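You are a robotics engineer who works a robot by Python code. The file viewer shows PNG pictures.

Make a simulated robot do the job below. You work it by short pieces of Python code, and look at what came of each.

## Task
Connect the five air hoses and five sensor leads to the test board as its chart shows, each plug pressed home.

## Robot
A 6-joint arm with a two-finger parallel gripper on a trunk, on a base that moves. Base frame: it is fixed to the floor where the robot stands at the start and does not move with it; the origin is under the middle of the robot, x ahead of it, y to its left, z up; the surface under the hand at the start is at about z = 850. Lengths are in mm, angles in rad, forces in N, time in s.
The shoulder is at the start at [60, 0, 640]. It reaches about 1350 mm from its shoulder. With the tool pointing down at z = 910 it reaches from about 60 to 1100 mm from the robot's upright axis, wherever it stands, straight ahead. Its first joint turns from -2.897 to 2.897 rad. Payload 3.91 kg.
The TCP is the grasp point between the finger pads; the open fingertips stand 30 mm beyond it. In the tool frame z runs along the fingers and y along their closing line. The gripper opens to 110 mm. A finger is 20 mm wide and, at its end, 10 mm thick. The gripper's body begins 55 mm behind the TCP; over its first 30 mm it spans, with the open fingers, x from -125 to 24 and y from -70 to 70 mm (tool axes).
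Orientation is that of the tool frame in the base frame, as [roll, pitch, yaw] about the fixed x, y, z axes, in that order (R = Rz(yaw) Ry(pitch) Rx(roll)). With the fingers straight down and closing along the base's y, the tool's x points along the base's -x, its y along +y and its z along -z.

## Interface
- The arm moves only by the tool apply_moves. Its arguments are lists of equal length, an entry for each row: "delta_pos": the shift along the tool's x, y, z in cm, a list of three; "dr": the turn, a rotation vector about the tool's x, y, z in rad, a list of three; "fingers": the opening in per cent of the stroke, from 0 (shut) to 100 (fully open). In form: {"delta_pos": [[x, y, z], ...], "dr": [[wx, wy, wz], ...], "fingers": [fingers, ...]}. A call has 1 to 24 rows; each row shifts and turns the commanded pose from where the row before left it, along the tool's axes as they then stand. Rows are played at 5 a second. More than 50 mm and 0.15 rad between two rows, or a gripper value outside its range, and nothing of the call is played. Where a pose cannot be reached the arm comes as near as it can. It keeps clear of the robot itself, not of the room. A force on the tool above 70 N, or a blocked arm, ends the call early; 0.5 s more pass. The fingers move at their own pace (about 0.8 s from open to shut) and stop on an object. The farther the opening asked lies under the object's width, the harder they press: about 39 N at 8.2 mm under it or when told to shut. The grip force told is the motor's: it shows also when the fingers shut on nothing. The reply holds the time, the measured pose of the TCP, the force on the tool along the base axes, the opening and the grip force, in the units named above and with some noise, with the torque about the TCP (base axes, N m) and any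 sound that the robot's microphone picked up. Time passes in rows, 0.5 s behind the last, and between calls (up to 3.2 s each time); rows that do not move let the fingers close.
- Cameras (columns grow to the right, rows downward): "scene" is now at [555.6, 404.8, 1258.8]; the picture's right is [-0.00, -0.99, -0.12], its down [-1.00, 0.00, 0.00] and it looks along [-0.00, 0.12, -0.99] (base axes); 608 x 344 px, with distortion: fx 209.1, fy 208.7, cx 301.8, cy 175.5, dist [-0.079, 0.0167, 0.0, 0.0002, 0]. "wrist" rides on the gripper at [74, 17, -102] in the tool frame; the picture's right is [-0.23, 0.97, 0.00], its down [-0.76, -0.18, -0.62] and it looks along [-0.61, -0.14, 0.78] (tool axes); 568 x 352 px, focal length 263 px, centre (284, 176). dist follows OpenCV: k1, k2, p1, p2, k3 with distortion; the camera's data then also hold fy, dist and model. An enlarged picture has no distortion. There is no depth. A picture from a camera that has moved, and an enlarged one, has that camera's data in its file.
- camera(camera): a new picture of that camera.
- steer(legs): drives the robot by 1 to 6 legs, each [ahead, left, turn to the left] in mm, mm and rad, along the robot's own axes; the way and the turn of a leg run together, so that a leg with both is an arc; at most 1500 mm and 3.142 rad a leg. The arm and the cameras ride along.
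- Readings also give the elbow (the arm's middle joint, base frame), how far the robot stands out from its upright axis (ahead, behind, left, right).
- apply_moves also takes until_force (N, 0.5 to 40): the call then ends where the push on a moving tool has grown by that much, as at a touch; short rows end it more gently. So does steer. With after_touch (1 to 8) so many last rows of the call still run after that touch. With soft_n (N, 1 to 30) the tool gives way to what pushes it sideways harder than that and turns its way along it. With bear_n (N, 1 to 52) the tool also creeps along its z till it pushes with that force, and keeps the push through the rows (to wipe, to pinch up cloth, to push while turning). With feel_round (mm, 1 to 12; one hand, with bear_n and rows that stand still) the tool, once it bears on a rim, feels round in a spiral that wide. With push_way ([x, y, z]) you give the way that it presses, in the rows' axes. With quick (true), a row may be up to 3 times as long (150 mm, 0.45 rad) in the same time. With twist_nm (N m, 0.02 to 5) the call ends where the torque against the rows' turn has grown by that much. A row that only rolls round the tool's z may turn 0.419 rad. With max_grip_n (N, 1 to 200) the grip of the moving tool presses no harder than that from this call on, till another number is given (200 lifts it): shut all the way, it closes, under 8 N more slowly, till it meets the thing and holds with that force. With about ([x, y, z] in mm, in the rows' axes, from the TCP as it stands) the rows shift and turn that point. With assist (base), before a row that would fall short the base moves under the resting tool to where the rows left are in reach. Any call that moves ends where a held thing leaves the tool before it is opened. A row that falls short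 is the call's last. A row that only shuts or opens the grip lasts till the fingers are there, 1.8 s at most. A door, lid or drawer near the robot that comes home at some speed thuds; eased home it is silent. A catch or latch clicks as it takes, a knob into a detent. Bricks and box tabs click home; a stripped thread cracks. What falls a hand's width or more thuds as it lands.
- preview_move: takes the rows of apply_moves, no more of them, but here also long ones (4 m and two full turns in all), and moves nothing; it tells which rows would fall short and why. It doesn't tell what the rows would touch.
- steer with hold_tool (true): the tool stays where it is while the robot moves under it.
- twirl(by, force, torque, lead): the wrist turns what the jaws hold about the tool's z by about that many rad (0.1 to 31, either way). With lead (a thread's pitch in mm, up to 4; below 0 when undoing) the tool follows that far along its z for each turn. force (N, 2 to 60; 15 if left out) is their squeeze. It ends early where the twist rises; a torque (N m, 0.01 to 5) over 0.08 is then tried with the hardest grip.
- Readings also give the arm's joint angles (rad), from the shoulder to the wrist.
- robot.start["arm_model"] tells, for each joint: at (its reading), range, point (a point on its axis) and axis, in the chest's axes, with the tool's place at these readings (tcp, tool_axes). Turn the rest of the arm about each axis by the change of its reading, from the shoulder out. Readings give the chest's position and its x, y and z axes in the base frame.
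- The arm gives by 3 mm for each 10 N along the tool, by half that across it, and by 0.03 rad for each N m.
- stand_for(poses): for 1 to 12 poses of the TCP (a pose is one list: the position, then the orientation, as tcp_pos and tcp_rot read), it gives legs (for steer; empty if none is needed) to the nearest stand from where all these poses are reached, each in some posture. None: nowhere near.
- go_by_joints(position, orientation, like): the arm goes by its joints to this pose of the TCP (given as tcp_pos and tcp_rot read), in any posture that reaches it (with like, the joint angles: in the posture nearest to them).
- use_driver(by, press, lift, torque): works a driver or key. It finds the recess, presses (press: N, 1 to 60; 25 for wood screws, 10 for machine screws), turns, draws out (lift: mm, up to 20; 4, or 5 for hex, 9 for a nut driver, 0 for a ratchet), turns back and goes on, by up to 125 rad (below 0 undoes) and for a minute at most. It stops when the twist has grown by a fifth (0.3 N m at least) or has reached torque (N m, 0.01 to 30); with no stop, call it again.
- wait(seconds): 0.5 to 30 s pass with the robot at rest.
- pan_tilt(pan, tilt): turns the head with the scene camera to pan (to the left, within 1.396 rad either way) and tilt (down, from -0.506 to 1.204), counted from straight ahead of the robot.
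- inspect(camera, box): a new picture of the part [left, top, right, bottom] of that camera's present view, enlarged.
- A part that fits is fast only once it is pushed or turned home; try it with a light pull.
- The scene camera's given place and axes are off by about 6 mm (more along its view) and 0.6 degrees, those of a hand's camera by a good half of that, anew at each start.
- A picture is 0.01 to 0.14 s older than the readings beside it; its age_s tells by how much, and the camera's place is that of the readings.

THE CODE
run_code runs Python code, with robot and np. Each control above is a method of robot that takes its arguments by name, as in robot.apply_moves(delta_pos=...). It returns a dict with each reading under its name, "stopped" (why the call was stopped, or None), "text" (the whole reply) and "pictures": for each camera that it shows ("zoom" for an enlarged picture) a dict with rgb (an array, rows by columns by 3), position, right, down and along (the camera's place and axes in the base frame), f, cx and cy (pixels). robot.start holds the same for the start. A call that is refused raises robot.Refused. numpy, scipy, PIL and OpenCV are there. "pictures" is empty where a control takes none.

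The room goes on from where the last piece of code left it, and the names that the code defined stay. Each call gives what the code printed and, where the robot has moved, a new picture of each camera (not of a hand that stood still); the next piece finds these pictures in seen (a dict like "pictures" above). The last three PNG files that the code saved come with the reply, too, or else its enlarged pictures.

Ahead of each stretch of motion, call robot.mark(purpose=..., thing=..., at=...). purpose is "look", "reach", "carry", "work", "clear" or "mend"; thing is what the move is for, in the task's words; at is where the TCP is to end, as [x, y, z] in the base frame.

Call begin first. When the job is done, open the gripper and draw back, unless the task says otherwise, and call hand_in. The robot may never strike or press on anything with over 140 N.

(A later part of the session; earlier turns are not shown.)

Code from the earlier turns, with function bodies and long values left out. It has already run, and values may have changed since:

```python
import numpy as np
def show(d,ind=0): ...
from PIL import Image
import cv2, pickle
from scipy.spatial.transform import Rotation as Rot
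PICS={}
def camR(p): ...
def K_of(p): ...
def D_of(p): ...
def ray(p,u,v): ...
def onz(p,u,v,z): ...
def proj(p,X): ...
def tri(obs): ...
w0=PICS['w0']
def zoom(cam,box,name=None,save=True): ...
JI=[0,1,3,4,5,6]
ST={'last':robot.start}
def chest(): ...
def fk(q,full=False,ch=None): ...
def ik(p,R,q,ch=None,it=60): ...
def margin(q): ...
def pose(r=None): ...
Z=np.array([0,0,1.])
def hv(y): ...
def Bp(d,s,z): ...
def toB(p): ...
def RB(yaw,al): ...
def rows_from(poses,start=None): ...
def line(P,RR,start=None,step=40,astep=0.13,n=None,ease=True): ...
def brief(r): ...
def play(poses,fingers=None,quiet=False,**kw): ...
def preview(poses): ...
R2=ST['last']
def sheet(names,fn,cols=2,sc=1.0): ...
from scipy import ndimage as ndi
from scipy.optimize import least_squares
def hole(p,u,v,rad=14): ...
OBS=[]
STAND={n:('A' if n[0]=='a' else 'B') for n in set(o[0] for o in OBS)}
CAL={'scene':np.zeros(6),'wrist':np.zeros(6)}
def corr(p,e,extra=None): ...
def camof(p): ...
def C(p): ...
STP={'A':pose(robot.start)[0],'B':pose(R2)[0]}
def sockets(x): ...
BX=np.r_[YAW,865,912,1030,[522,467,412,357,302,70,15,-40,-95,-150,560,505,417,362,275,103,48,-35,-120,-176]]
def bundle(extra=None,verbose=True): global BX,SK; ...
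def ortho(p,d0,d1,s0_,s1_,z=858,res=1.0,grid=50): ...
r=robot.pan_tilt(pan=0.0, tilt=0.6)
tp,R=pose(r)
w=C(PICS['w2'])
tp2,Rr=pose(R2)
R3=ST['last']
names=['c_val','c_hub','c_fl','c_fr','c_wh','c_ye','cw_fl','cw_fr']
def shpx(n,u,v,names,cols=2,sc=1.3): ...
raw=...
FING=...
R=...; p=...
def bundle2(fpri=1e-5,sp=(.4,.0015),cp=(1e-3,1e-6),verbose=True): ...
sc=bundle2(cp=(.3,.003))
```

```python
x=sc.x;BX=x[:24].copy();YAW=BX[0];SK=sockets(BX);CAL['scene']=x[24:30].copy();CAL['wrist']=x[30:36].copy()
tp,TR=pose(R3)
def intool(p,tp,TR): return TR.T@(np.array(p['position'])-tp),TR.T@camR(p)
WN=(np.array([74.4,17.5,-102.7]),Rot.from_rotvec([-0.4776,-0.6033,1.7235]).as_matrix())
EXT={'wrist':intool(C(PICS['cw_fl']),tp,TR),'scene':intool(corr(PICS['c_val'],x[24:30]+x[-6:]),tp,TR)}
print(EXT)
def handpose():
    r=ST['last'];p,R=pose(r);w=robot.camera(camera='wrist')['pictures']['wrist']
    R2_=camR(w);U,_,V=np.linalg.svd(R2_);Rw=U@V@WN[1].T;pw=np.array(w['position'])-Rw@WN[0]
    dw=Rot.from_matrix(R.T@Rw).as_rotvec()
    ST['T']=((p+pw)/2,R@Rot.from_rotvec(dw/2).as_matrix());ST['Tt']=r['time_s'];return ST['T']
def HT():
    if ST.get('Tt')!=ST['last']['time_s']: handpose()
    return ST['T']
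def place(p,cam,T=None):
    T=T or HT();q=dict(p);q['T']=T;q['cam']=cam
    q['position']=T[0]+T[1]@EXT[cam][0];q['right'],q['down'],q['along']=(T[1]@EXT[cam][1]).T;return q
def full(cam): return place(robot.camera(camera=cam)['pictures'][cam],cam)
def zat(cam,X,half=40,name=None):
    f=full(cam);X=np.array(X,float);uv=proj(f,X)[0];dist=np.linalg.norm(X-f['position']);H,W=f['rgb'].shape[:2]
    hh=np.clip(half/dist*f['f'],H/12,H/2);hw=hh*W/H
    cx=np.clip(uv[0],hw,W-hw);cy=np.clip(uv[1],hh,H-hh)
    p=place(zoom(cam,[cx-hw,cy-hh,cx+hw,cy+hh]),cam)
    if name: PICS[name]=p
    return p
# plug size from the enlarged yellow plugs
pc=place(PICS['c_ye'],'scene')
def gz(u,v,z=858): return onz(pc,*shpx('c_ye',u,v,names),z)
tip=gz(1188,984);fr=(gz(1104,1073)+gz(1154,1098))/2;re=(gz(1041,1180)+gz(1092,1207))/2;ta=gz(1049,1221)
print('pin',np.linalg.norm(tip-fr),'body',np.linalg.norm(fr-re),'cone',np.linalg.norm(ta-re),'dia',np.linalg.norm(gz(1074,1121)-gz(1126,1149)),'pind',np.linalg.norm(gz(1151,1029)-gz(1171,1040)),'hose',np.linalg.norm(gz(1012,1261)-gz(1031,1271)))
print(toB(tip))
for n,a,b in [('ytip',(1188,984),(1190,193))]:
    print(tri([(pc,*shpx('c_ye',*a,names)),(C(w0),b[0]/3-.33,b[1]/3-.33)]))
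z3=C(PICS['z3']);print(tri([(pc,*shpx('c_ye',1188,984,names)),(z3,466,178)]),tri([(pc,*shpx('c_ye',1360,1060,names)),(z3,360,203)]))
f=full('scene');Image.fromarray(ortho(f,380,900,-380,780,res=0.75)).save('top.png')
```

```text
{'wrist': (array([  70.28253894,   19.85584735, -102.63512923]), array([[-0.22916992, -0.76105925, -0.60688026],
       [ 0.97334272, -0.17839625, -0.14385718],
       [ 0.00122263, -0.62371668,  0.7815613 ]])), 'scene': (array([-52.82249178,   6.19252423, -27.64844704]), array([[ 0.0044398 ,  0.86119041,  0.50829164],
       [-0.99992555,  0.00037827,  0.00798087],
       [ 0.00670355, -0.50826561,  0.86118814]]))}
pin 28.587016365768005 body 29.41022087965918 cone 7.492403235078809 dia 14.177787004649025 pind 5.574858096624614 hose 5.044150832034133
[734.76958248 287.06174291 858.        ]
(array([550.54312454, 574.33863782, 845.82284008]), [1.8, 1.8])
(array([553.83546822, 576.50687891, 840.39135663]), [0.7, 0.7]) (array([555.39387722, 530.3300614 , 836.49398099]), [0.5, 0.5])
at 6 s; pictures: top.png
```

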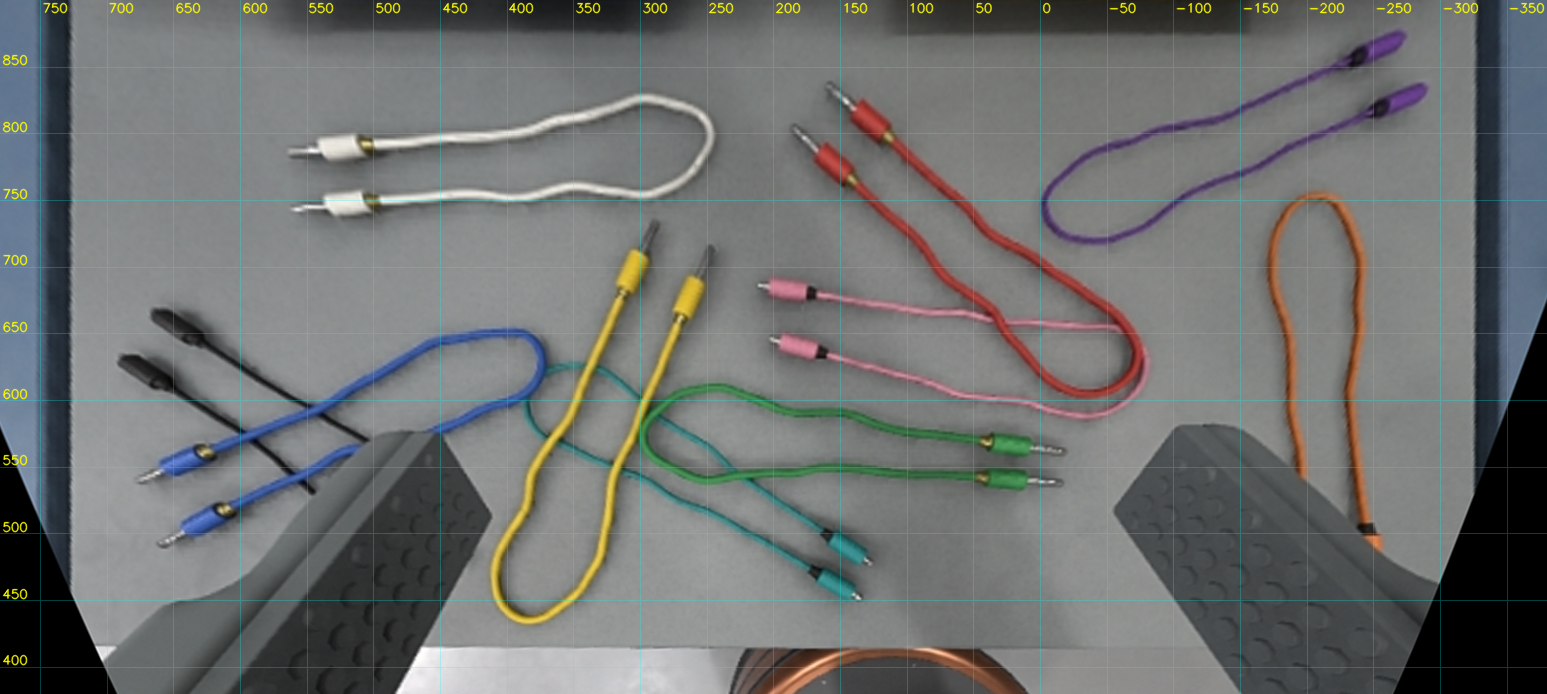

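```python
def px2B(x,y): return np.array([900-y*.75,780-x*.75])
PB={'white1':((318,149),(362,146)),'white2':((325,205),(368,202)),'yel1':((640,254),(623,290)),'yel2':((696,278),(682,315)),'red1':((857,104),(883,132)),'red2':((820,146),(847,176)),
'green1':((1030,446),(992,442)),'green2':((1026,480),(987,479)),'blue1':((162,468),(200,453)),'blue2':((183,529),(221,512)),'black1':((156,316),(190,335)),'black2':((123,361),(157,379)),
'pink1':((770,287),(806,292)),'pink2':((783,343),(818,351)),'teal1':((864,556),(831,537)),'teal2':((853,592),(820,574)),'pur1':((1400,39),(1364,53)),'pur2':((1422,90),(1387,104))}
PLUG={}
for k,(a,b) in PB.items():
    A,Bq=px2B(*a),px2B(*b);PLUG[k]=(A,np.arctan2(*(A-Bq)[::-1]))
PLUG['or1']=(np.array([470,-201.]),np.radians(-177));PLUG['or2']=(np.array([471,-244.]),np.radians(-175))
TZ=850.;PR=7.5
def grasp_pose(dsF,psi,al,tz=None,uc=-18.5,clear=0.5):
    tz=TZ if tz is None else tz
    ht=30*np.cos(al)+10*np.sin(al)+clear;dh=ht-PR
    # middle of the pad's contact line, ahead of the TCP
    t=(dh-10*np.sin(al))/np.cos(al);u1=t*np.sin(al)-10*np.cos(al)
    t2=(30*np.cos(al)-dh)/np.sin(al);u2=30*np.sin(al)+min(t2,10)*np.cos(al)
    ut=min(uc-(u1+u2)/2,-4-(30*np.sin(al)+10*np.cos(al)))
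    return Bp(dsF[0],dsF[1],tz+ht)+hv(YAW+psi)*ut,RB(YAW+psi,al),ut,dh
def ikall(P,R,seed=None):
    az=np.arctan2(P[1]-ST['last']['chest position'][1],P[0]-ST['last']['chest position'][0]);out=[]
    for j4,j5,j6 in [(0,1.2,0),(0,1.5,2),(0,1.5,-2),(1,1.3,1.5),(-1,1.3,-1.5),(1,1.3,-1.5),(-1,1.3,1.5)]:
        q,e=ik(P,R,[-az,0.3,0,1.6,j4,j5,j6],it=80)
        if e<1e-3:
            q=(q+np.pi)%(2*np.pi)-np.pi
            if not any(np.abs(q-o).max()<.05 for o in out): out.append(q)
    return sorted(out,key=lambda q:-margin(q))
for k,(F,psi) in PLUG.items():
    P,R,ut,dh=grasp_pose(F,psi,np.radians(50));q=ikall(P,R)[0];_,_,pts,_=fk(q,True)
    print(k,F.round(),np.degrees(psi).round(),q[JI].round(2),'m',round(margin(q),2),'elbow',toB(pts[2]).round(),'wrist',toB(pts[4]).round())
print(ut,dh)
for s in ['V1','V3','V5','X1','X5','OPEN','BLOW','HIGH']:
    P=SK[s]-hv(YAW)*34+Z*20;R=RB(YAW,np.radians(50 if s[0] in 'VX' else 35));q=ikall(P,R)[0];_,_,pts,_=fk(q,True)
    print(s,q[JI].round(2),'m',round(margin(q),2),'elbow',toB(pts[2]).round(),'wrist',toB(pts[4]).round())
```

```text
white1 [788. 542.] 94.0 [-0.9   0.46  1.45  0.95  1.05 -1.6 ] m 0.96 elbow [ 327.  112. 1149.] wrist [ 801.  351. 1009.]
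white2 [746. 536.] 94.0 [-0.92  0.4   1.55  0.97  1.02 -1.62] m 0.99 elbow [ 295.  101. 1168.] wrist [ 760.  346. 1009.]
yel1 [710. 300.] -25.0 [-1.13  0.14  1.92 -1.02  0.95  1.71] m 0.65 elbow [ 149.   55. 1221.] wrist [ 537.  381. 1009.]
yel2 [692. 258.] -21.0 [-1.09  0.05  2.02 -1.05  0.85  1.66] m 0.55 elbow [ 113.   20. 1229.] wrist [ 513.  326. 1009.]
red1 [822. 137.] 43.0 [-0.49  0.13  1.92  1.02  0.61 -1.42] m 0.64 elbow [ 176.  -20. 1221.] wrist [ 682.    7. 1009.]
red2 [790. 165.] 42.0 [-0.54  0.08  1.98  1.02  0.55 -1.38] m 0.58 elbow [ 147.  -16. 1226.] wrist [ 649.   37. 1009.]
green1 [566.   8.] -96.0 [-0.83  0.05  2.02 -0.74  1.59  2.26] m 0.42 elbow [ 122.    2. 1229.] wrist [ 585.  197. 1009.]
green2 [540.  10.] -91.0 [-0.87 -0.01  2.09 -0.76  1.56  2.24] m 0.45 elbow [  90.  -10. 1233.] wrist [ 545.  201. 1009.]
blue1 [549. 658.] 112.0 [-1.16  0.34  1.64  0.98  1.05 -1.69] m 0.92 elbow [ 231.  133. 1184.] wrist [ 619.  481. 1009.]
blue2 [503. 643.] 114.0 [-1.19  0.28  1.73  0.99  1.05 -1.72] m 0.84 elbow [ 205.  116. 1197.] wrist [ 581.  469. 1009.]
black1 [663. 663.] 61.0 [-1.22  0.3   1.7   0.63  0.35 -0.78] m 0.86 elbow [ 206.  128. 1193.] wrist [ 570.  496. 1009.]
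black2 [629. 688.] 62.0 [-1.27  0.29  1.71  0.59  0.34 -0.72] m 0.86 elbow [ 196.  133. 1194.] wrist [ 540.  519. 1009.]
pink1 [685. 202.] 82.0 [-0.5   0.09  1.97  0.99  1.12 -1.85] m 0.6 elbow [ 155.  -20. 1225.] wrist [ 659.   13. 1009.]
pink2 [643. 193.] 77.0 [-0.49 -0.    2.07  1.01  1.05 -1.82] m 0.49 elbow [  99.  -24. 1232.] wrist [ 600.    7. 1009.]
teal1 [483. 132.] -120.0 [-0.98  0.11  1.95 -0.39  1.87  2.69] m 0.14 elbow [ 148.   32. 1224.] wrist [ 578.  297. 1009.]
teal2 [456. 140.] -119.0 [-1.03  0.08  1.99 -0.38  1.87  2.7 ] m 0.14 elbow [ 130.   25. 1227.] wrist [ 547.  308. 1009.]
pur1 [ 871. -270.] -69.0 [-0.34  0.32  1.66 -0.99  0.97  1.63] m 0.9 elbow [ 284.  -47. 1187.] wrist [ 802.  -92. 1009.]
pur2 [ 832. -286.] -68.0 [-0.32  0.26  1.75 -1.01  0.92  1.63] m 0.82 elbow [ 250.  -50. 1200.] wrist [ 762. -109. 1009.]
or1 [ 470. -201.] -177.0 [-0.17  0.13  1.92 -0.26  1.93  2.84] m 0.08 elbow [ 172.  -59. 1221.] wrist [ 661. -191. 1009.]
or2 [ 471. -244.] -175.0 [-0.11  0.15  1.9  -0.33  1.91  2.76] m 0.1 elbow [ 179.  -68. 1219.] wrist [ 661. -227. 1009.]
-33.81916833174469 19.94407272178596
V1 [-1.17  0.46  1.36 -0.81  0.79  1.17] m 1.21 elbow [ 277.  178. 1151.] wrist [ 678.  543. 1064.]
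V3 [-1.06  0.34  1.54 -0.81  0.67  1.13] m 1.02 elbow [ 246.  114. 1184.] wrist [ 678.  431. 1064.]
V5 [-0.94  0.24  1.68 -0.77  0.56  1.03] m 0.88 elbow [ 214.   62. 1205.] wrist [ 678.  319. 1064.]
X1 [-0.61  0.11  1.85 -0.4   0.35  0.49] m 0.72 elbow [ 161.   -8. 1224.] wrist [ 678.   83. 1064.]
X5 [-0.25  0.11  1.84  0.41  0.35 -0.5 ] m 0.72 elbow [ 161.  -46. 1224.] wrist [ 678. -140. 1064.]
OPEN [-1.17  0.57  0.89 -0.42  1.23  0.79] m 0.77 elbow [ 320.  216. 1113.] wrist [ 718.  579. 1220.]
BLOW [-0.88  0.24  1.39 -0.3   0.97  0.55] m 1.03 elbow [ 222.   54. 1204.] wrist [ 718.  291. 1220.]
HIGH [-0.22  0.14  1.51  0.15  0.89 -0.27] m 1.05 elbow [ 180.  -53. 1220.] wrist [ 718. -167. 1219.]
at 6 s; pictures: none, as the robot has not moved
```

```python
D2R=np.pi/180
def VP(v):
    # v = d, s, z, heading (deg, from the board normal), slant (deg), roll about the heading (deg)
    R=RB(YAW+v[3]*D2R,v[4]*D2R)
    if len(v)>5 and v[5]: R=Rot.from_rotvec(hv(YAW+v[3]*D2R)*v[5]*D2R).as_matrix()@R
    return Bp(*v[:3]),R
def PV(P,R,near=0):
    y=R[:,1];psi=np.arctan2(-y[0],y[1]);h=hv(psi);roll=np.arcsin(y[2]);R1=Rot.from_rotvec(-h*roll).as_matrix()@R
    al=np.arctan2(R1[:,2]@h,-R1[2,2]);ps=(psi-YAW)/D2R;ps=(ps-near+180)%360-180+near
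    return np.r_[toB(P),ps,al/D2R,roll/D2R]
def cur(near=None): return PV(*ST['cmd'],near=ST.get('psi',0) if near is None else near)
def curve(ways,step=42,astep=0.135,blend=45,ramp=True,start=None):
    W=[cur() if start is None else np.array(start,float)]+[np.r_[w,0][:6] if len(w)==5 else np.array(w,float) for w in ways];W=np.array(W,float)
    def cost(a,b):
        Pa,Ra=VP(a);Pb,Rb=VP(b);return max(np.linalg.norm(Pa-Pb)/step,np.linalg.norm(Rot.from_matrix(Ra.T@Rb).as_rotvec())/astep)
    pts=[W[0]]
    for i in range(1,len(W)-1):
        a,b,c=W[i-1],W[i],W[i+1];ta=min(.5,blend/max(1e-6,np.linalg.norm((a-b)[:3])));tc=min(.5,blend/max(1e-6,np.linalg.norm((c-b)[:3])))
        A=b+(a-b)*ta;Cc=b+(c-b)*tc
        pts+=list(np.linspace(pts[-1],A,25)[1:])
        pts+=[(1-t)**2*A+2*t*(1-t)*b+t*t*Cc for t in np.linspace(0,1,15)[1:]]
    pts+=list(np.linspace(pts[-1],W[-1],25)[1:]);pts=np.array(pts)
    L=np.r_[0,np.cumsum([cost(a,b)+1e-9 for a,b in zip(pts[:-1],pts[1:])])]
    n=max(1,int(np.ceil(L[-1]+(1.4 if ramp else 0))));w=np.ones(n)
    if ramp and n>=3:
        w[0]=.55;w[-1]=.35
        if n>=5: w[-2]=.75
    T=np.cumsum(w)/w.sum()*L[-1]
    V=np.array([np.interp(T,L,pts[:,k]) for k in range(6)]).T
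    return V
def check(V,verbose=True):
    q=np.array(ST['last']['joint angles']);m=9;jump=0;e_=0
    for v in V:
        q2,e=ik(*VP(v),q);jump=max(jump,np.abs(q2-q).max());q=q2;m=min(m,margin(q));e_=max(e_,e)
    if verbose: print('rows',len(V),'margin',round(m,2),'jump',round(jump,2),'err',round(e_,4),'q',q[JI].round(2))
    return m>0.02 and e_<1e-3 and jump<0.6
def go(ways,fingers=None,step=42,astep=0.135,blend=45,ramp=True,hold=0,force=False,**kw):
    V=curve(ways,step,astep,blend,ramp)
    if not check(V) and not force: raise RuntimeError('path check failed')
    if hold: V=np.r_[V,np.repeat(V[-1:],hold,0)]
    if callable(fingers): fingers=[fingers(i/(max(1,len(V)-1))) for i in range(len(V))]
    r=play([VP(v) for v in V],fingers,**kw);ST['psi']=V[-1][3];return r
def gv(F,psi,al,**k):
    P,R,ut,dh=grasp_pose(F,psi*D2R,al*D2R,**k);return np.r_[toB(P),psi,al,0]
def mark(purpose,thing,v): robot.mark(purpose=purpose,thing=thing,at=Bp(*v[:3]).round(1).tolist())
print(cur())
g=gv(PLUG['white1'][0],90,50);pre=g+[-6,-14,62,-10,0,0];print(g,pre)
mark('reach','white air hose, first plug',g)
r=go([pre],fingers=lambda t:100-(100-33)*min(1,t*1.5))
print(r['stands out'],r['tcp_pos'],[p.round() for p in fk(np.array(r['joint angles']),True)[2]])
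```

```text
[ 517.42296031  196.90982745 1150.            0.76323373   45.           -0.        ]
[788.25       507.68083167 877.44407272  90.          50.           0.        ] [782.25       493.68083167 939.44407272  80.          50.           0.        ]
rows 13 margin 0.7 jump 0.24 err 0.0001 q [-0.91  0.36  1.49  0.89  0.89 -1.36]
t 9.2 tcpB [783.1 494.3 943.2] err [0.8 0.6 3.8] rerr [ 0.002 -0.001 -0.004] F(B) [ 0.6 -0.5  0.8] M [0.01, 0.0, 0.0] w 35.9 0.1 q [-0.913, 0.347, 0.0, 1.497, 0.892, 0.895, -1.36] stop None
   > joints allow a turn about the tool's z of: [4.363, -1.571]
[615.0, 305.0, 811.0, 305.0] [504.4, 776.6, 943.2] [array([ 61.,   1., 490.]), array([ 61.,   1., 640.]), array([ 211.,  196., 1181.]), array([ 322.,  340., 1178.]), array([ 541.,  623., 1077.]), array([ 527.,  675., 1032.])]
at 9 s; pictures: scene, wrist
```

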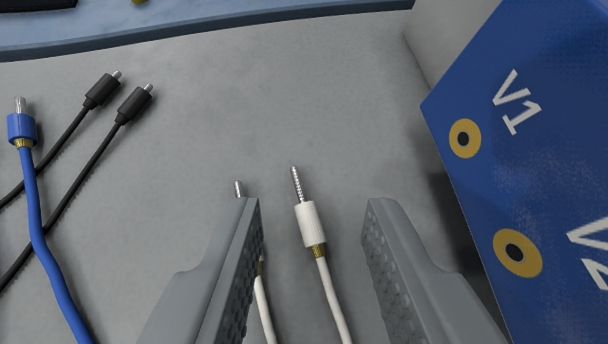

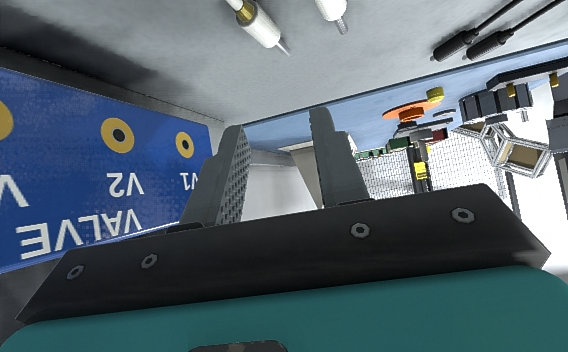

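```python
Fw=Bp(788,542,857.5)
a=zat('scene',Fw-hv(YAW+94*D2R)*5,42,'d_p');b=zat('wrist',Fw-hv(YAW+94*D2R)*5,35,'dw_p')
zat('scene',SK['V1'],25,'d_v1');zat('scene',SK['V2'],25,'d_v2');zat('wrist',SK['V1'],25,'dw_v1');zat('wrist',SK['V2'],25,'dw_v2')
def mk(p,pts,col=(255,0,255)):
    im=p['rgb'].copy()
    for uv in proj(p,pts):
        if np.abs(uv).max()<5000: cv2.drawMarker(im,(int(round(uv[0])),int(round(uv[1]))),col,cv2.MARKER_CROSS,12,1)
    return im
sheet([mk(a,[Fw]),mk(b,[Fw])]+[mk(PICS[n],[SK['V1'],SK['V2']]) for n in ['d_v1','d_v2','dw_v1','dw_v2']],'sh.png',2,1.3)
```

```text
at 9 s; pictures: sh.png
```

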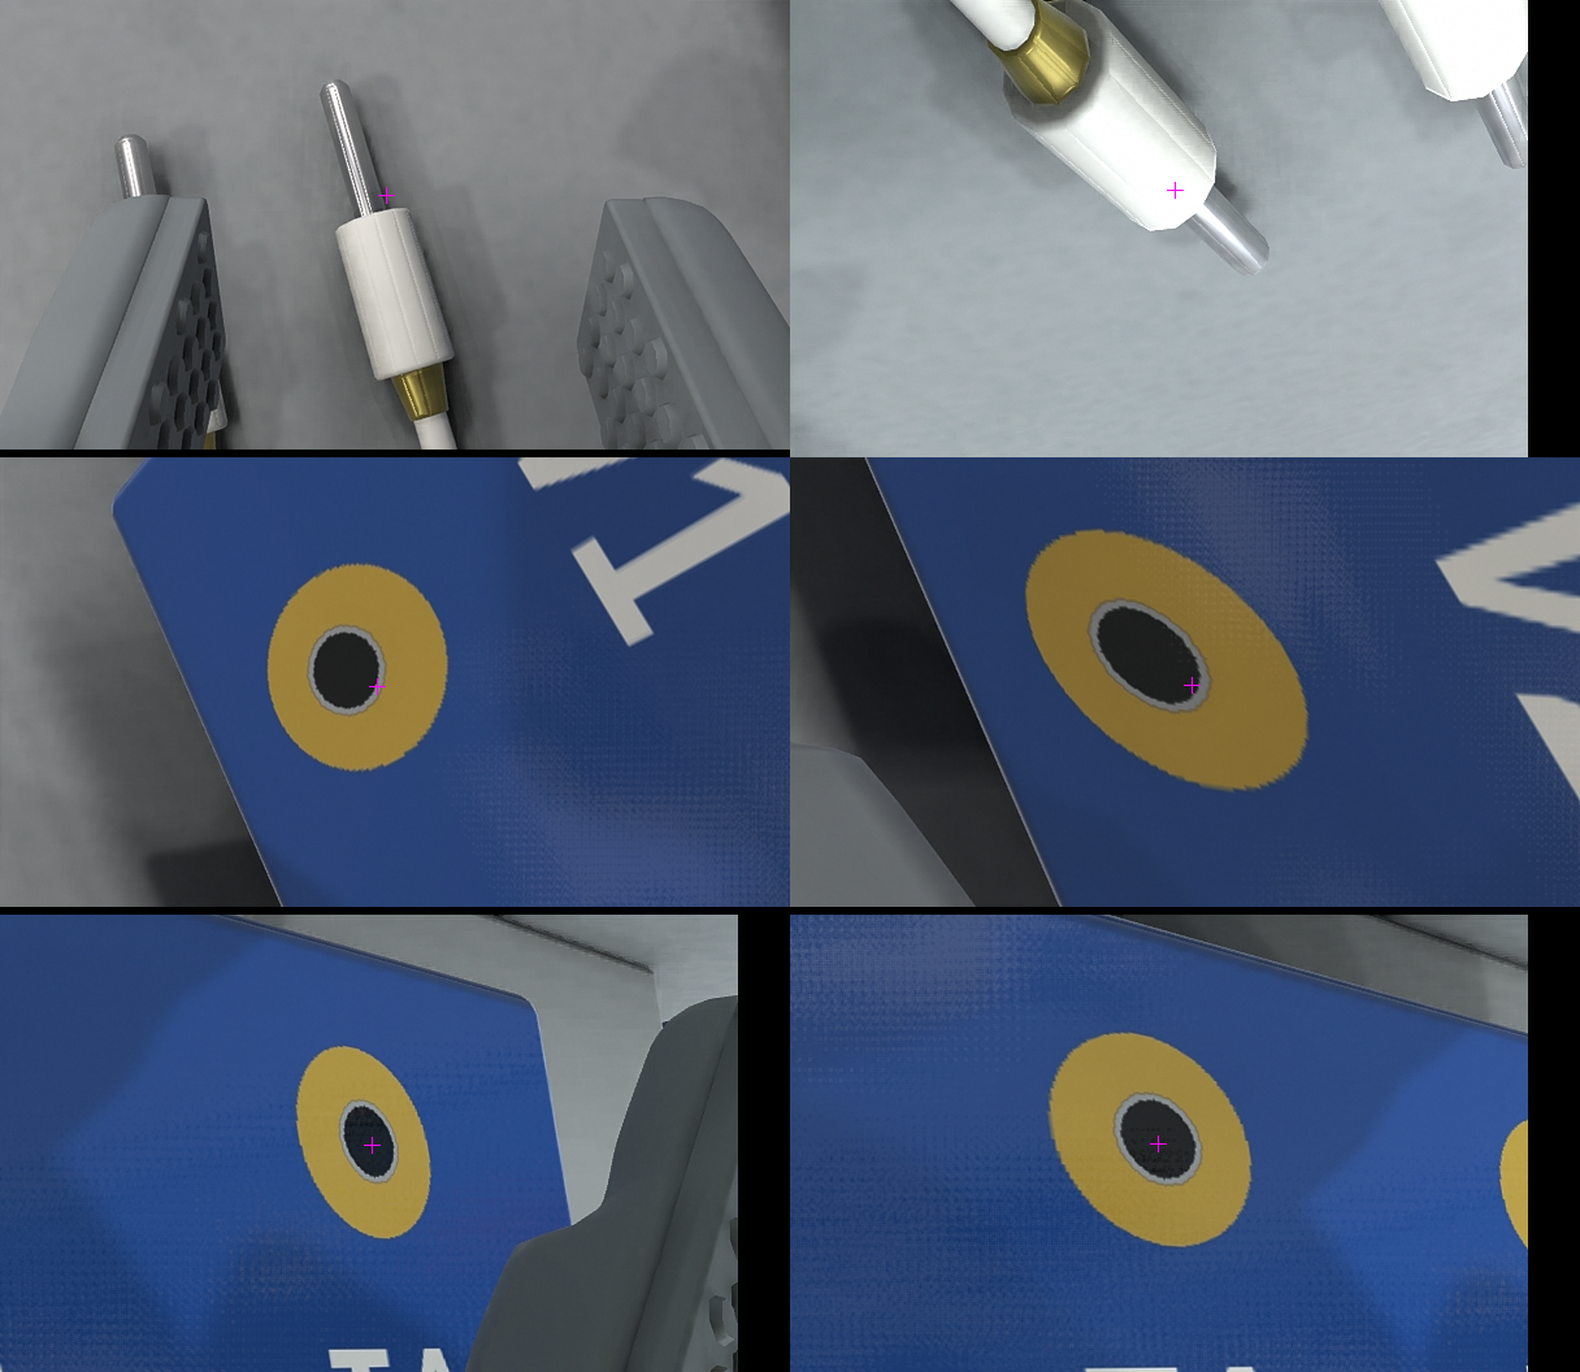

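```python
print(ST['last']['head pan, tilt'])
def pproj(p,X):
    c=(np.asarray(X,float)-p['position'])@camR(p);return c[...,:2]/c[...,2:]*p['f']+[p['cx'],p['cy']]
def samp(img,uv):
    sh=uv.shape[:-1];u=uv.reshape(-1,2)
    o=np.stack([ndi.map_coordinates(img[...,k].astype(float),[u[:,1],u[:,0]],order=1,cval=np.nan) for k in range(img.shape[2])],-1)
    return o.reshape(sh+(img.shape[2],))
def rectface(p,X,half=20,res=0.15):
    g=np.arange(-half,half+1e-6,res);A,Bq=np.meshgrid(g,g)
    P=X-A[...,None]*hv(YAW+np.pi/2)-Bq[...,None]*Z
    return samp(p['rgb'],pproj(p,P)),g
def findsock(p,X,half=20,search=7,dbg=False):
    # returns pixel, offset (s,z) in the face, share of the ring's rim that was seen
    res=0.15;im,g=rectface(p,X,half,res);ok=~np.isnan(im[...,0]);im=np.nan_to_num(im,nan=128);v=im.max(2)
    k=int(6/res);yy,xx=np.mgrid[-k:k+1,-k:k+1]*res;rr=np.hypot(xx,yy)
    ker=((rr>3.8)&(rr<6))/((rr>3.8)&(rr<6)).sum()-(rr<2.6)/(rr<2.6).sum()
    sc=cv2.filter2D(v,-1,ker);m=(np.abs(g)<search);sc[~m]=-999;sc[:,~m]=-999
    j,i=np.unravel_index(sc.argmax(),sc.shape);c=np.array([g[i],g[j]]);score=sc.max()
    th=np.linspace(0,2*np.pi,90,endpoint=False);dirs=np.c_[np.cos(th),np.sin(th)];out={}
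    ims=ndi.gaussian_filter(im,(1,1,0))
    for nm,r0,r1 in [('hole',2.0,4.6),('ring',8.5,13)]:
        cc=c.copy()
        for it in range(2):
            rs=np.arange(r0,r1,0.05);pts=cc+dirs[:,None]*rs[None,:,None];pr=samp(ims,(pts+half)/res)
            gr=np.diff(pr,axis=1);gr=gr.sum(2) if nm=='hole' else np.linalg.norm(gr,axis=2);gr=np.nan_to_num(ndi.gaussian_filter1d(gr,2,axis=1))
            kk=gr.argmax(1);E=cc+dirs*(rs[kk]+.025)[:,None]
            s=least_squares(lambda x:np.linalg.norm(E-x[:2],axis=1)-x[2],np.r_[cc,np.median(rs[kk])],loss='cauchy',f_scale=.1);cc=s.x[:2]
        out[nm]=(cc,s.x[2],np.mean(np.abs(s.fun)<.25))
    if dbg: print(round(score),{k:(v[0].round(2),round(v[1],2),round(v[2],2)) for k,v in out.items()})
    best=max(out.values(),key=lambda o:o[2]) if out['ring'][2]<.6 else out['ring']
    cc=best[0];P=X-cc[0]*hv(YAW+np.pi/2)-cc[1]*Z
    return pproj(p,P),-cc,best[2] if score>15 else 0
NOBS=[];NST={}
def addobs(p,s,dbg=False,search=7):
    uv,off,q=findsock(p,SK[s],dbg=dbg,search=search)
    if q>.55:
        t=ST['Tt'];NST[t]=p['T'];NOBS.append((t,p['cam'],s,(uv-[p['cx'],p['cy']])/p['f']))
    return off,q
for n,s in [('d_v1','V1'),('d_v2','V2'),('dw_v1','V1'),('dw_v2','V2')]: print(n,addobs(PICS[n],s,True))
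for s in ['V3','SHUT','OPEN','OUT']:
    for cam in ['wrist','scene']:
        f=full(cam);uv=proj(f,SK[s])[0];print(s,cam,uv.round(),((SK[s]-f['position'])@f['along']).round())
# fingertip corners in the head view, predicted against seen
T=HT();w=ST['last']['grip_width']/2+.55
im=mk(PICS['d_p'],[T[0]+T[1]@np.array([sx*9.6,sy*w,28.4]) for sx in(1,-1) for sy in (1,-1)]);im2=mk(zat('wrist',T[0]+T[1]@[0,0,28],25,'dw_f'),[T[0]+T[1]@np.array([sx*9.6,sy*w,28.4]) for sx in(1,-1) for sy in (1,-1)])
sheet([im,im2],'sh.png',2,1.5)
```

```text
[0.007, 0.541]
115 {'hole': (array([-3.2 ,  2.31]), np.float64(3.77), np.float64(1.0)), 'ring': (array([-3.1 ,  1.88]), np.float64(10.2), np.float64(1.0))}
d_v1 (array([ 3.10252427, -1.8763743 ]), np.float64(1.0))
94 {'hole': (array([-2.3 ,  2.49]), np.float64(3.78), np.float64(1.0)), 'ring': (array([-2.36,  2.17]), np.float64(10.25), np.float64(1.0))}
d_v2 (array([ 2.35995887, -2.16721561]), np.float64(1.0))
121 {'hole': (array([0.47, 0.33]), np.float64(3.66), np.float64(1.0)), 'ring': (array([0.92, 0.18]), np.float64(9.94), np.float64(1.0))}
dw_v1 (array([-0.92419343, -0.17854861]), np.float64(1.0))
114 {'hole': (array([-0.08,  0.42]), np.float64(3.67), np.float64(1.0)), 'ring': (array([0.18, 0.3 ]), np.float64(9.99), np.float64(1.0))}
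dw_v2 (array([-0.18423498, -0.29967504]), np.float64(1.0))
V3 wrist [-24. 116.] 93.0
V3 scene [636. 458.] 63.0
SHUT wrist [194. 317.] 176.0
SHUT scene [-8590.  4091.] -19.0
OPEN wrist [235. 283.] 230.0
OPEN scene [-6.39038426e+11  7.43509579e+11] -1.0
OUT wrist [ 33. 452.] 92.0
OUT scene [-159.  -24.] -48.0
at 9 s; pictures: sh.png
```

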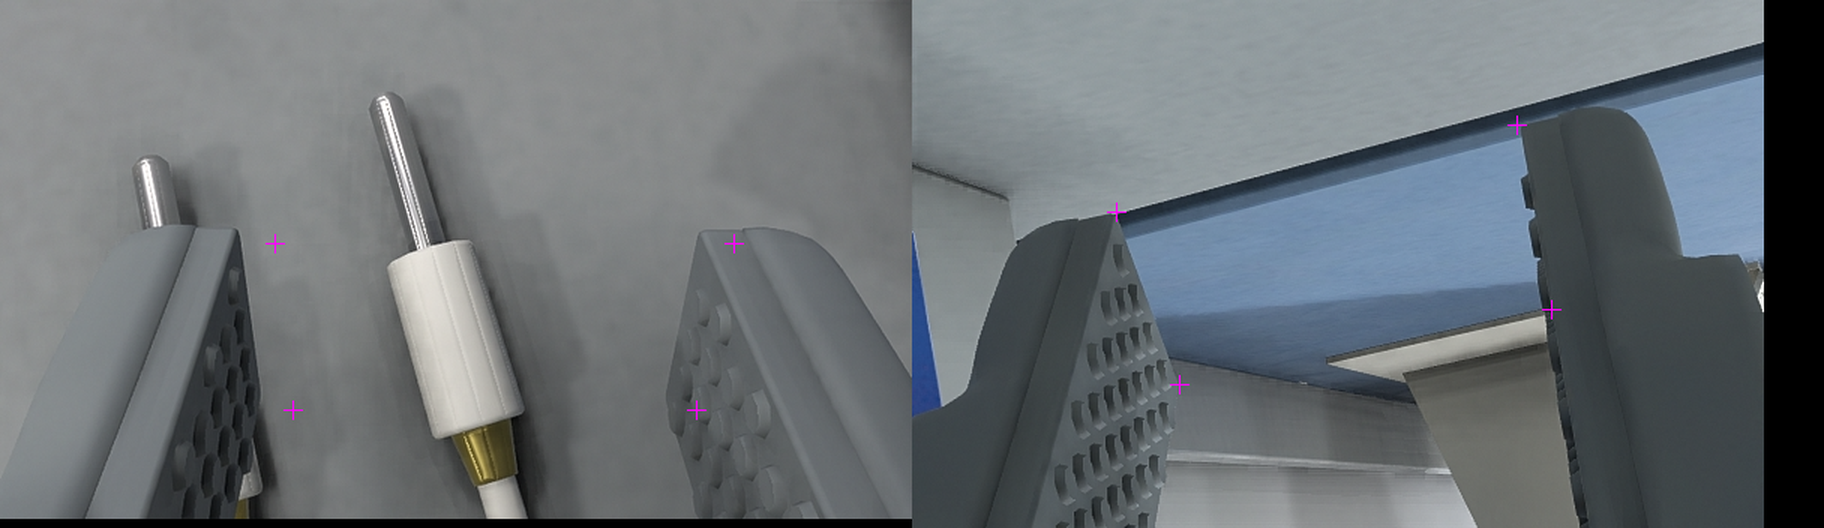

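```python
raw_s=robot.camera(camera='scene')['pictures']['scene']
T=HT();a=intool(raw_s,*T);b=intool(PICS['c_val'],*pose(R3));print(a[0].round(2),b[0].round(2),Rot.from_matrix(b[1].T@a[1]).as_rotvec().round(4))
print(PICS['d_p']['f'],PICS['d_p']['cx'],PICS['d_p']['cy'],PICS['d_p']['age_s'])
f=full('scene');w=ST['last']['grip_width']/2+.55
pts=[T[0]+T[1]@np.array([sx*9.6,sy*w,28.4]) for sx in(1,-1) for sy in (1,-1)]
print(proj(f,pts))
im=cv2.resize(mk(f,pts)[150:300,200:420],None,fx=4,fy=4,interpolation=cv2.INTER_CUBIC)
f3=place(PICS['s3'],'scene',pose(R3));T3=pose(R3)
im2=cv2.resize(mk(f3,[T3[0]+T3[1]@np.array([sx*9.6,sy*55.6,28.4]) for sx in(1,-1) for sy in (1,-1)])[150:300,120:520],None,fx=4,fy=4,interpolation=cv2.INTER_CUBIC)
sheet([im,im2],'sh.png',1)
```

```text
[-56.42   1.1  -35.36] [-57.11   1.4  -34.74] [-0.0008  0.0006 -0.0014]
579.5 279.7 90.0 0.022
[[271.66603209 240.74118256]
 [367.21455205 240.56789905]
 [267.02409923 201.34340516]
 [376.38267902 201.21459821]]
at 9 s; pictures: sh.png
```

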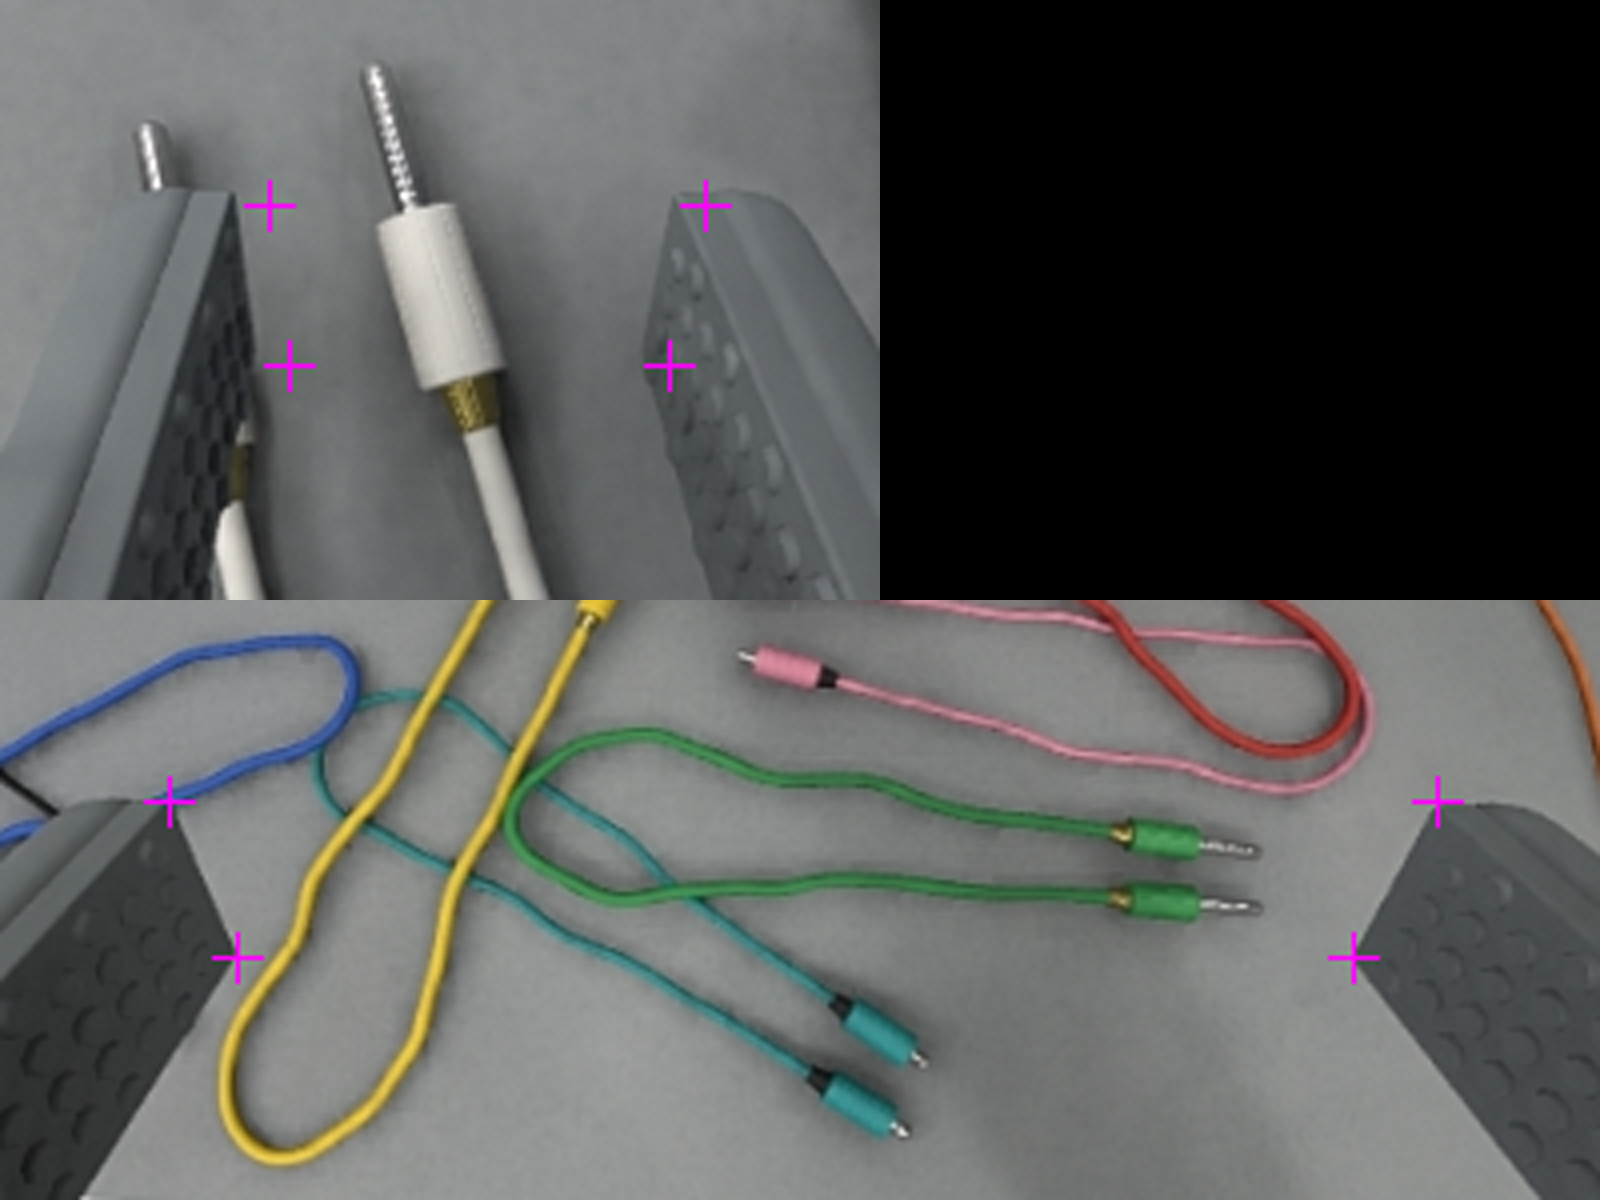

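```python
zat('scene',T[0]+T[1]@[0,21,28],14,'d_fl');zat('scene',T[0]+T[1]@[0,-17,28],14,'d_fr');zat('wrist',T[0]+T[1]@[0,-18,28],14,'dw_fl');zat('wrist',T[0]+T[1]@[0,18,28],14,'dw_fr')
for s in ['SHUT','OPEN']:
    p=zat('wrist',SK[s],25,'dw_'+s)
names=['d_fl','d_fr','dw_fl','dw_fr','dw_SHUT','dw_OPEN'];sheet(names,'sh.png',2,1.3)
```

```text
at 9 s; pictures: sh.png
```

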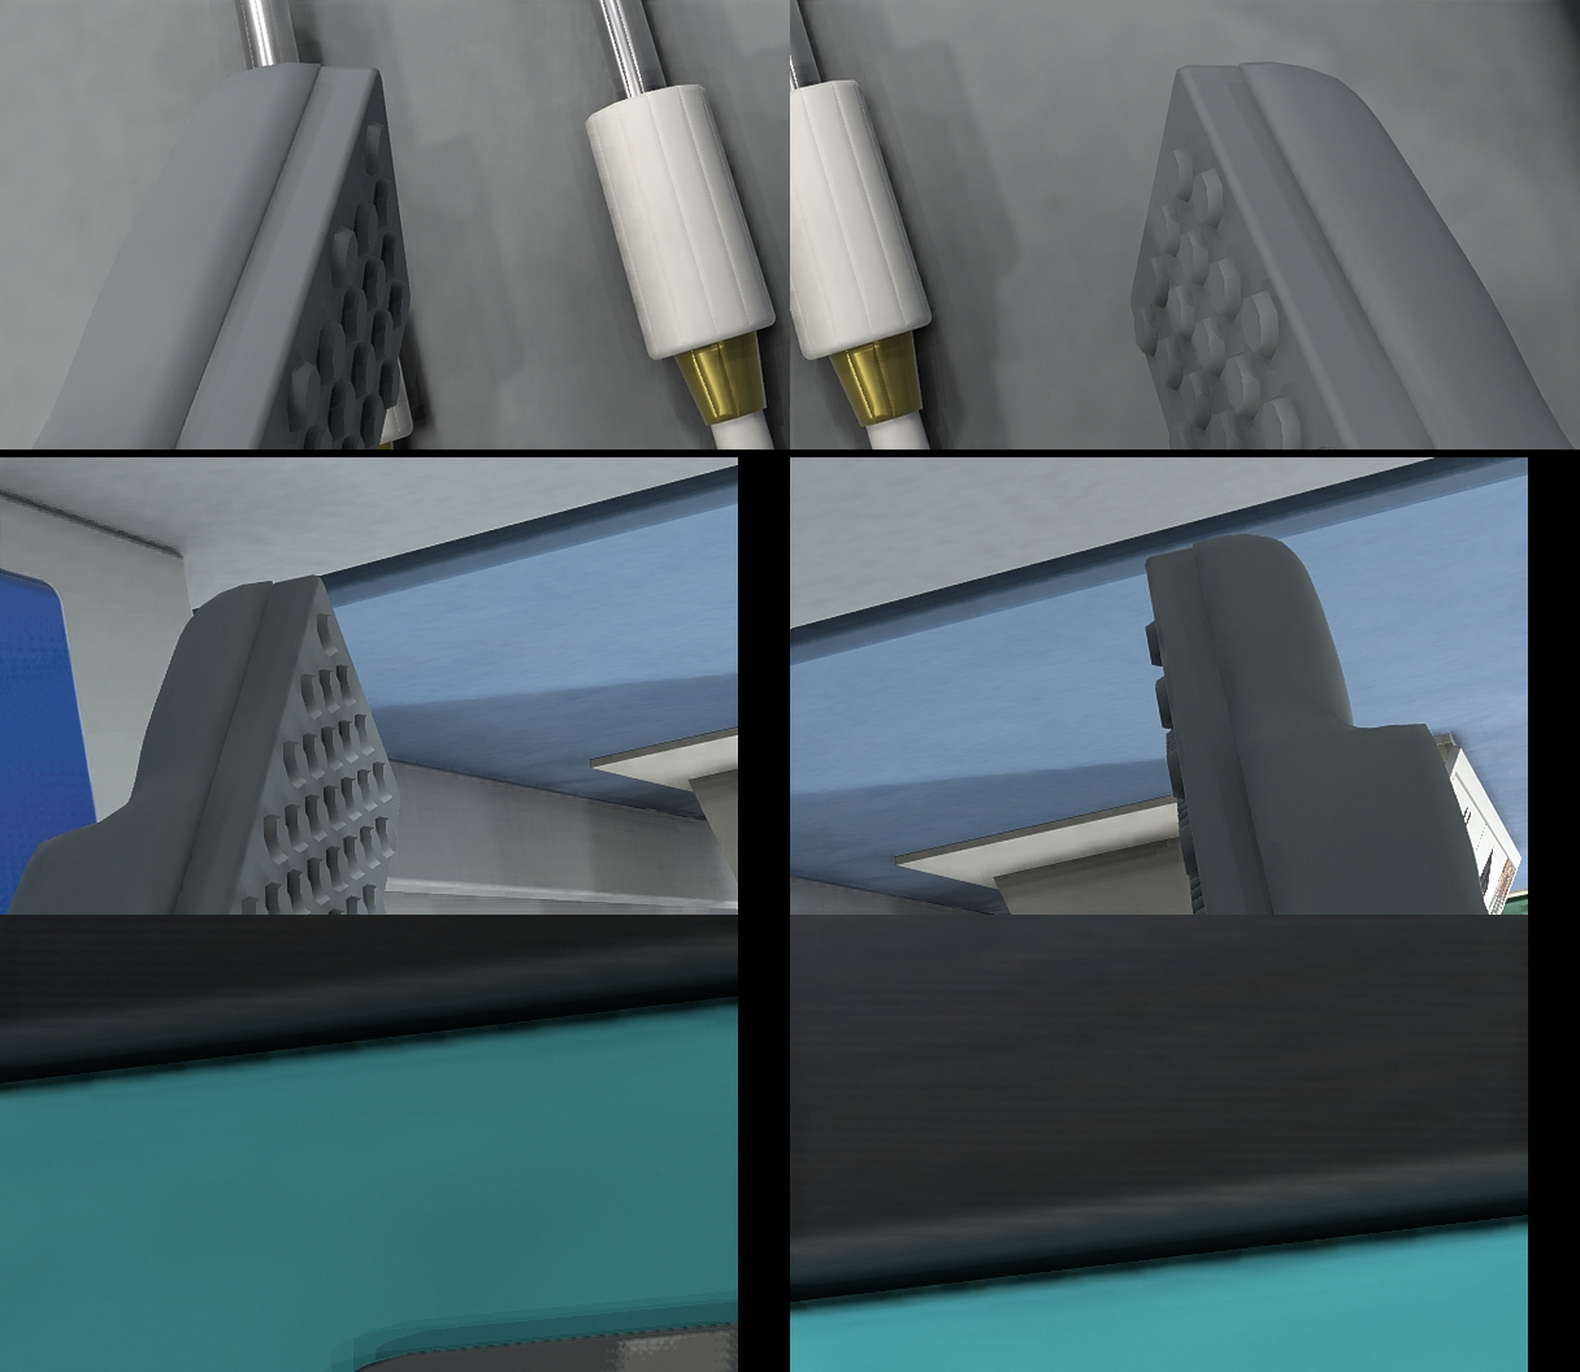

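```python
FING2=[(n,sx,sy)+shpx(n,u,v,names) for n,sx,sy,u,v in [('d_fl',-1,1,381,67),('d_fl',1,1,411,303),('d_fr',-1,-1,1178,66),('d_fr',1,-1,1130,303),('dw_fl',1,-1,320,573),('dw_fl',-1,-1,403,802),('dw_fr',1,1,1146,556)]]
def nrm(p,u,v): return (np.array([u,v])-[p['cx'],p['cy']])/p['f']
def orthn(M): U,_,V=np.linalg.svd(M);return U@V
def T_from(tcp,w):
    p,R=tcp;Rw=orthn(camR(w))@WN[1].T;pw=np.array(w['position'])-Rw@WN[0]
    return (p+pw)/2,R@Rot.from_rotvec(Rot.from_matrix(R.T@Rw).as_rotvec()/2).as_matrix()
TA=T_from((np.array([445.8,393.5,1223.6]),Rot.from_euler('xyz',[-3.139,-.001,-3.141]).as_matrix()),PICS['aw_val'])
TT={'A':TA,'B':T_from(pose(R2),PICS['bw_val']),'C':T_from(pose(R3),PICS['cw_fl']),'D':HT()}
HG={'A':PICS['a_hub'],'B':PICS['b_val'],'C':PICS['c_val'],'D':raw_s}
ALL=[(STAND[n],c,('S',s),nrm(PICS[n],u,v),PICS[n]['f']) for n,c,s,u,v in OBS]+[('D',c,('S',s),xy,900) for t,c,s,xy in NOBS]
ALL+=[('C',camof(PICS[n]),('F',sx,sy,110.1),nrm(PICS[n],u,v),900) for n,sx,sy,u,v in FING]+[('D',camof(PICS[n]),('F',sx,sy,35.9),nrm(PICS[n],u,v),900) for n,sx,sy,u,v in FING2]
def bundle3(mode,hp=(.3,.002)):
    sts='ABCD'
    def res(x,ret=False):
        S=sockets(x[:24]);out=[];cams={}
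        for k,st in enumerate(sts):
            e=x[39+12*k:45+12*k];h=x[45+12*k:51+12*k];p,R=TT[st];dR=Rot.from_rotvec(e[3:]).as_matrix();p2,R2_=p+e[:3],dR@R
            cams[st,'T']=(p2,R2_)
            Rw=R2_@WN[1];cams[st,'wrist']=(p2+R2_@WN[0]+Rw@x[30:33],Rw@Rot.from_rotvec(x[33:36]).as_matrix())
            a=intool(HG[st],p,R);ph=p2+R2_@a[0];Rh=R2_@orthn(a[1])
            ph=ph+(Rh@x[24:27] if mode[0]=='c' else x[24:27]);Rr=Rot.from_rotvec(x[27:30]).as_matrix();Rh=Rh@Rr if mode[1]=='c' else Rr@Rh
            cams[st,'scene']=(ph+Rh@h[:3],Rh@Rot.from_rotvec(h[3:]).as_matrix())
            out.append(e/np.repeat([.3,.0013],3));out.append(h/np.repeat(hp,3))
        for st,c,w,xy,f in ALL:
            X=S[w[1]] if w[0]=='S' else cams[st,'T'][0]+cams[st,'T'][1]@np.array([w[1]*x[36],w[2]*(w[3]/2+x[37]),x[38]])
            p,R=cams[st,c];cc=R.T@(X-p);sig=np.hypot(.4/f,(.12 if w[0]=='S' else .3)/cc[2]);out.append((cc[:2]/cc[2]-xy)/sig)
        out+=[x[24:30]/np.repeat([6,.008],3),x[30:36]/np.repeat([3,.004],3),(x[36:39]-[10,.5,29.5])/[1,1,1.5]]
        return cams if ret else np.concatenate(out)
    s=least_squares(res,np.r_[BX,np.zeros(12),10,.5,29,np.zeros(48)],x_scale='jac',loss='soft_l1',f_scale=2,max_nfev=30);x=s.x
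    print(mode,hp,'cost',round(s.cost,1),'yaw',round(x[0]/D2R,2),x[1:5].round(1),'scene',x[24:30].round(4),'wrist',x[30:36].round(4),x[36:39].round(1));print(x[39:].reshape(4,12).round(4))
    return s,res(x,True)
o={m:bundle3(m) for m in ['cc','wc','ww']};o['free']=bundle3('cc',(3,.02))
```

```text
cc (0.3, 0.002) cost 41.1 yaw 24.72 [ 869.8  911.  1031.1  544.4] scene [-4.1643  0.0081  8.1306  0.007  -0.0019  0.0012] wrist [ 2.9689  2.8734  1.4512 -0.0003  0.0001  0.001 ] [ 9.7  0.8 28.1]
[[ 0.0865 -0.0161 -0.0203 -0.0011  0.001  -0.0019 -0.7503 -0.1888 -0.0664  0.001  -0.0036 -0.0012]
 [-0.047   0.0169  0.0085 -0.0013 -0.0006  0.0009  0.0522  0.1906  0.8518  0.0013  0.0003  0.0006]
 [-0.0342  0.1742  0.0491  0.0007 -0.0003  0.0009 -0.1566 -0.1356 -0.2098 -0.0007 -0.0003  0.0004]
 [-0.9741 -0.1728 -0.0427 -0.0004 -0.     -0.0001  1.5324  0.1605 -0.2296 -0.0011  0.0036  0.0003]]
wc (0.3, 0.002) cost 119.6 yaw 24.62 [ 869.4  909.6 1029.4  546.4] scene [ 2.5882  5.9442 -7.958   0.0054 -0.0049  0.003 ] wrist [2.8405 1.9018 2.5715 0.0015 0.0008 0.0018] [ 9.8  1.  30.1]
[[ 0.922  -0.0034 -0.3966 -0.0008  0.0007 -0.0016 -0.2108 -0.3317  0.5026  0.0018 -0.0005 -0.0013]
 [-0.0084  0.4201  0.3428 -0.002  -0.0001  0.     -0.4171 -3.3417  1.8335  0.0058  0.0019  0.0003]
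 [-0.1907  0.1164  0.1159  0.0002 -0.0003  0.0007 -0.0339  1.0957  0.1179 -0.0029  0.0005 -0.0012]
 [-0.3606 -0.7005 -0.0849 -0.0003  0.0002 -0.0005 -5.7087  0.9394 -0.1317 -0.0028 -0.0022  0.0031]]
ww (0.3, 0.002) cost 134.5 yaw 24.64 [ 870.   909.5 1029.3  545.6] scene [ 2.8766  5.9346 -8.3316  0.0039 -0.0035 -0.0006] wrist [2.9758 1.6837 3.0511 0.0013 0.0001 0.0008] [ 9.7  0.9 30.5]
[[ 1.17   -0.0997 -0.2781  0.0006 -0.     -0.0017 -0.7476 -0.2254  0.4306  0.0034 -0.0002 -0.0013]
 [-0.0032  0.5476  0.3507 -0.0014 -0.0001  0.0002 -0.5465 -3.539   2.0229  0.0059 -0.0021  0.0007]
 [-0.1763  0.1972  0.1351  0.0011 -0.0002  0.0008 -0.3906  1.2108  0.2787 -0.0014 -0.0009  0.001 ]
 [ 0.2928 -0.9722 -0.161  -0.0002  0.0005 -0.0006 -6.7163  0.54    0.3921 -0.0023 -0.0034  0.0056]]
cc (3, 0.02) cost 18.2 yaw 24.77 [ 870.9  911.1 1031.2  543.5] scene [-2.8497  0.2273  5.4889  0.0016 -0.0012  0.    ] wrist [ 2.8873  2.4975  1.7022 -0.0017  0.0008  0.0004] [ 9.7  0.8 28.4]
[[ 0.0873 -0.205   0.0126 -0.0002  0.0003 -0.0026 -3.0196 -1.3648  2.7166  0.0053 -0.0028 -0.0018]
 [-0.0994 -0.0224  0.0576 -0.001  -0.0005  0.0003 -1.436  -0.571   4.2261  0.0064 -0.0009  0.0006]
 [ 0.1283  0.2227 -0.0424  0.0011 -0.0003  0.0005 -1.5732 -0.5784  2.366   0.0053 -0.0001  0.0008]
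 [-0.1252 -0.0442  0.0072 -0.0003 -0.0001  0.0002  0.6709 -0.4541  2.2427  0.0021 -0.0015  0.0031]]
at 9 s; pictures: none, as the robot has not moved
```

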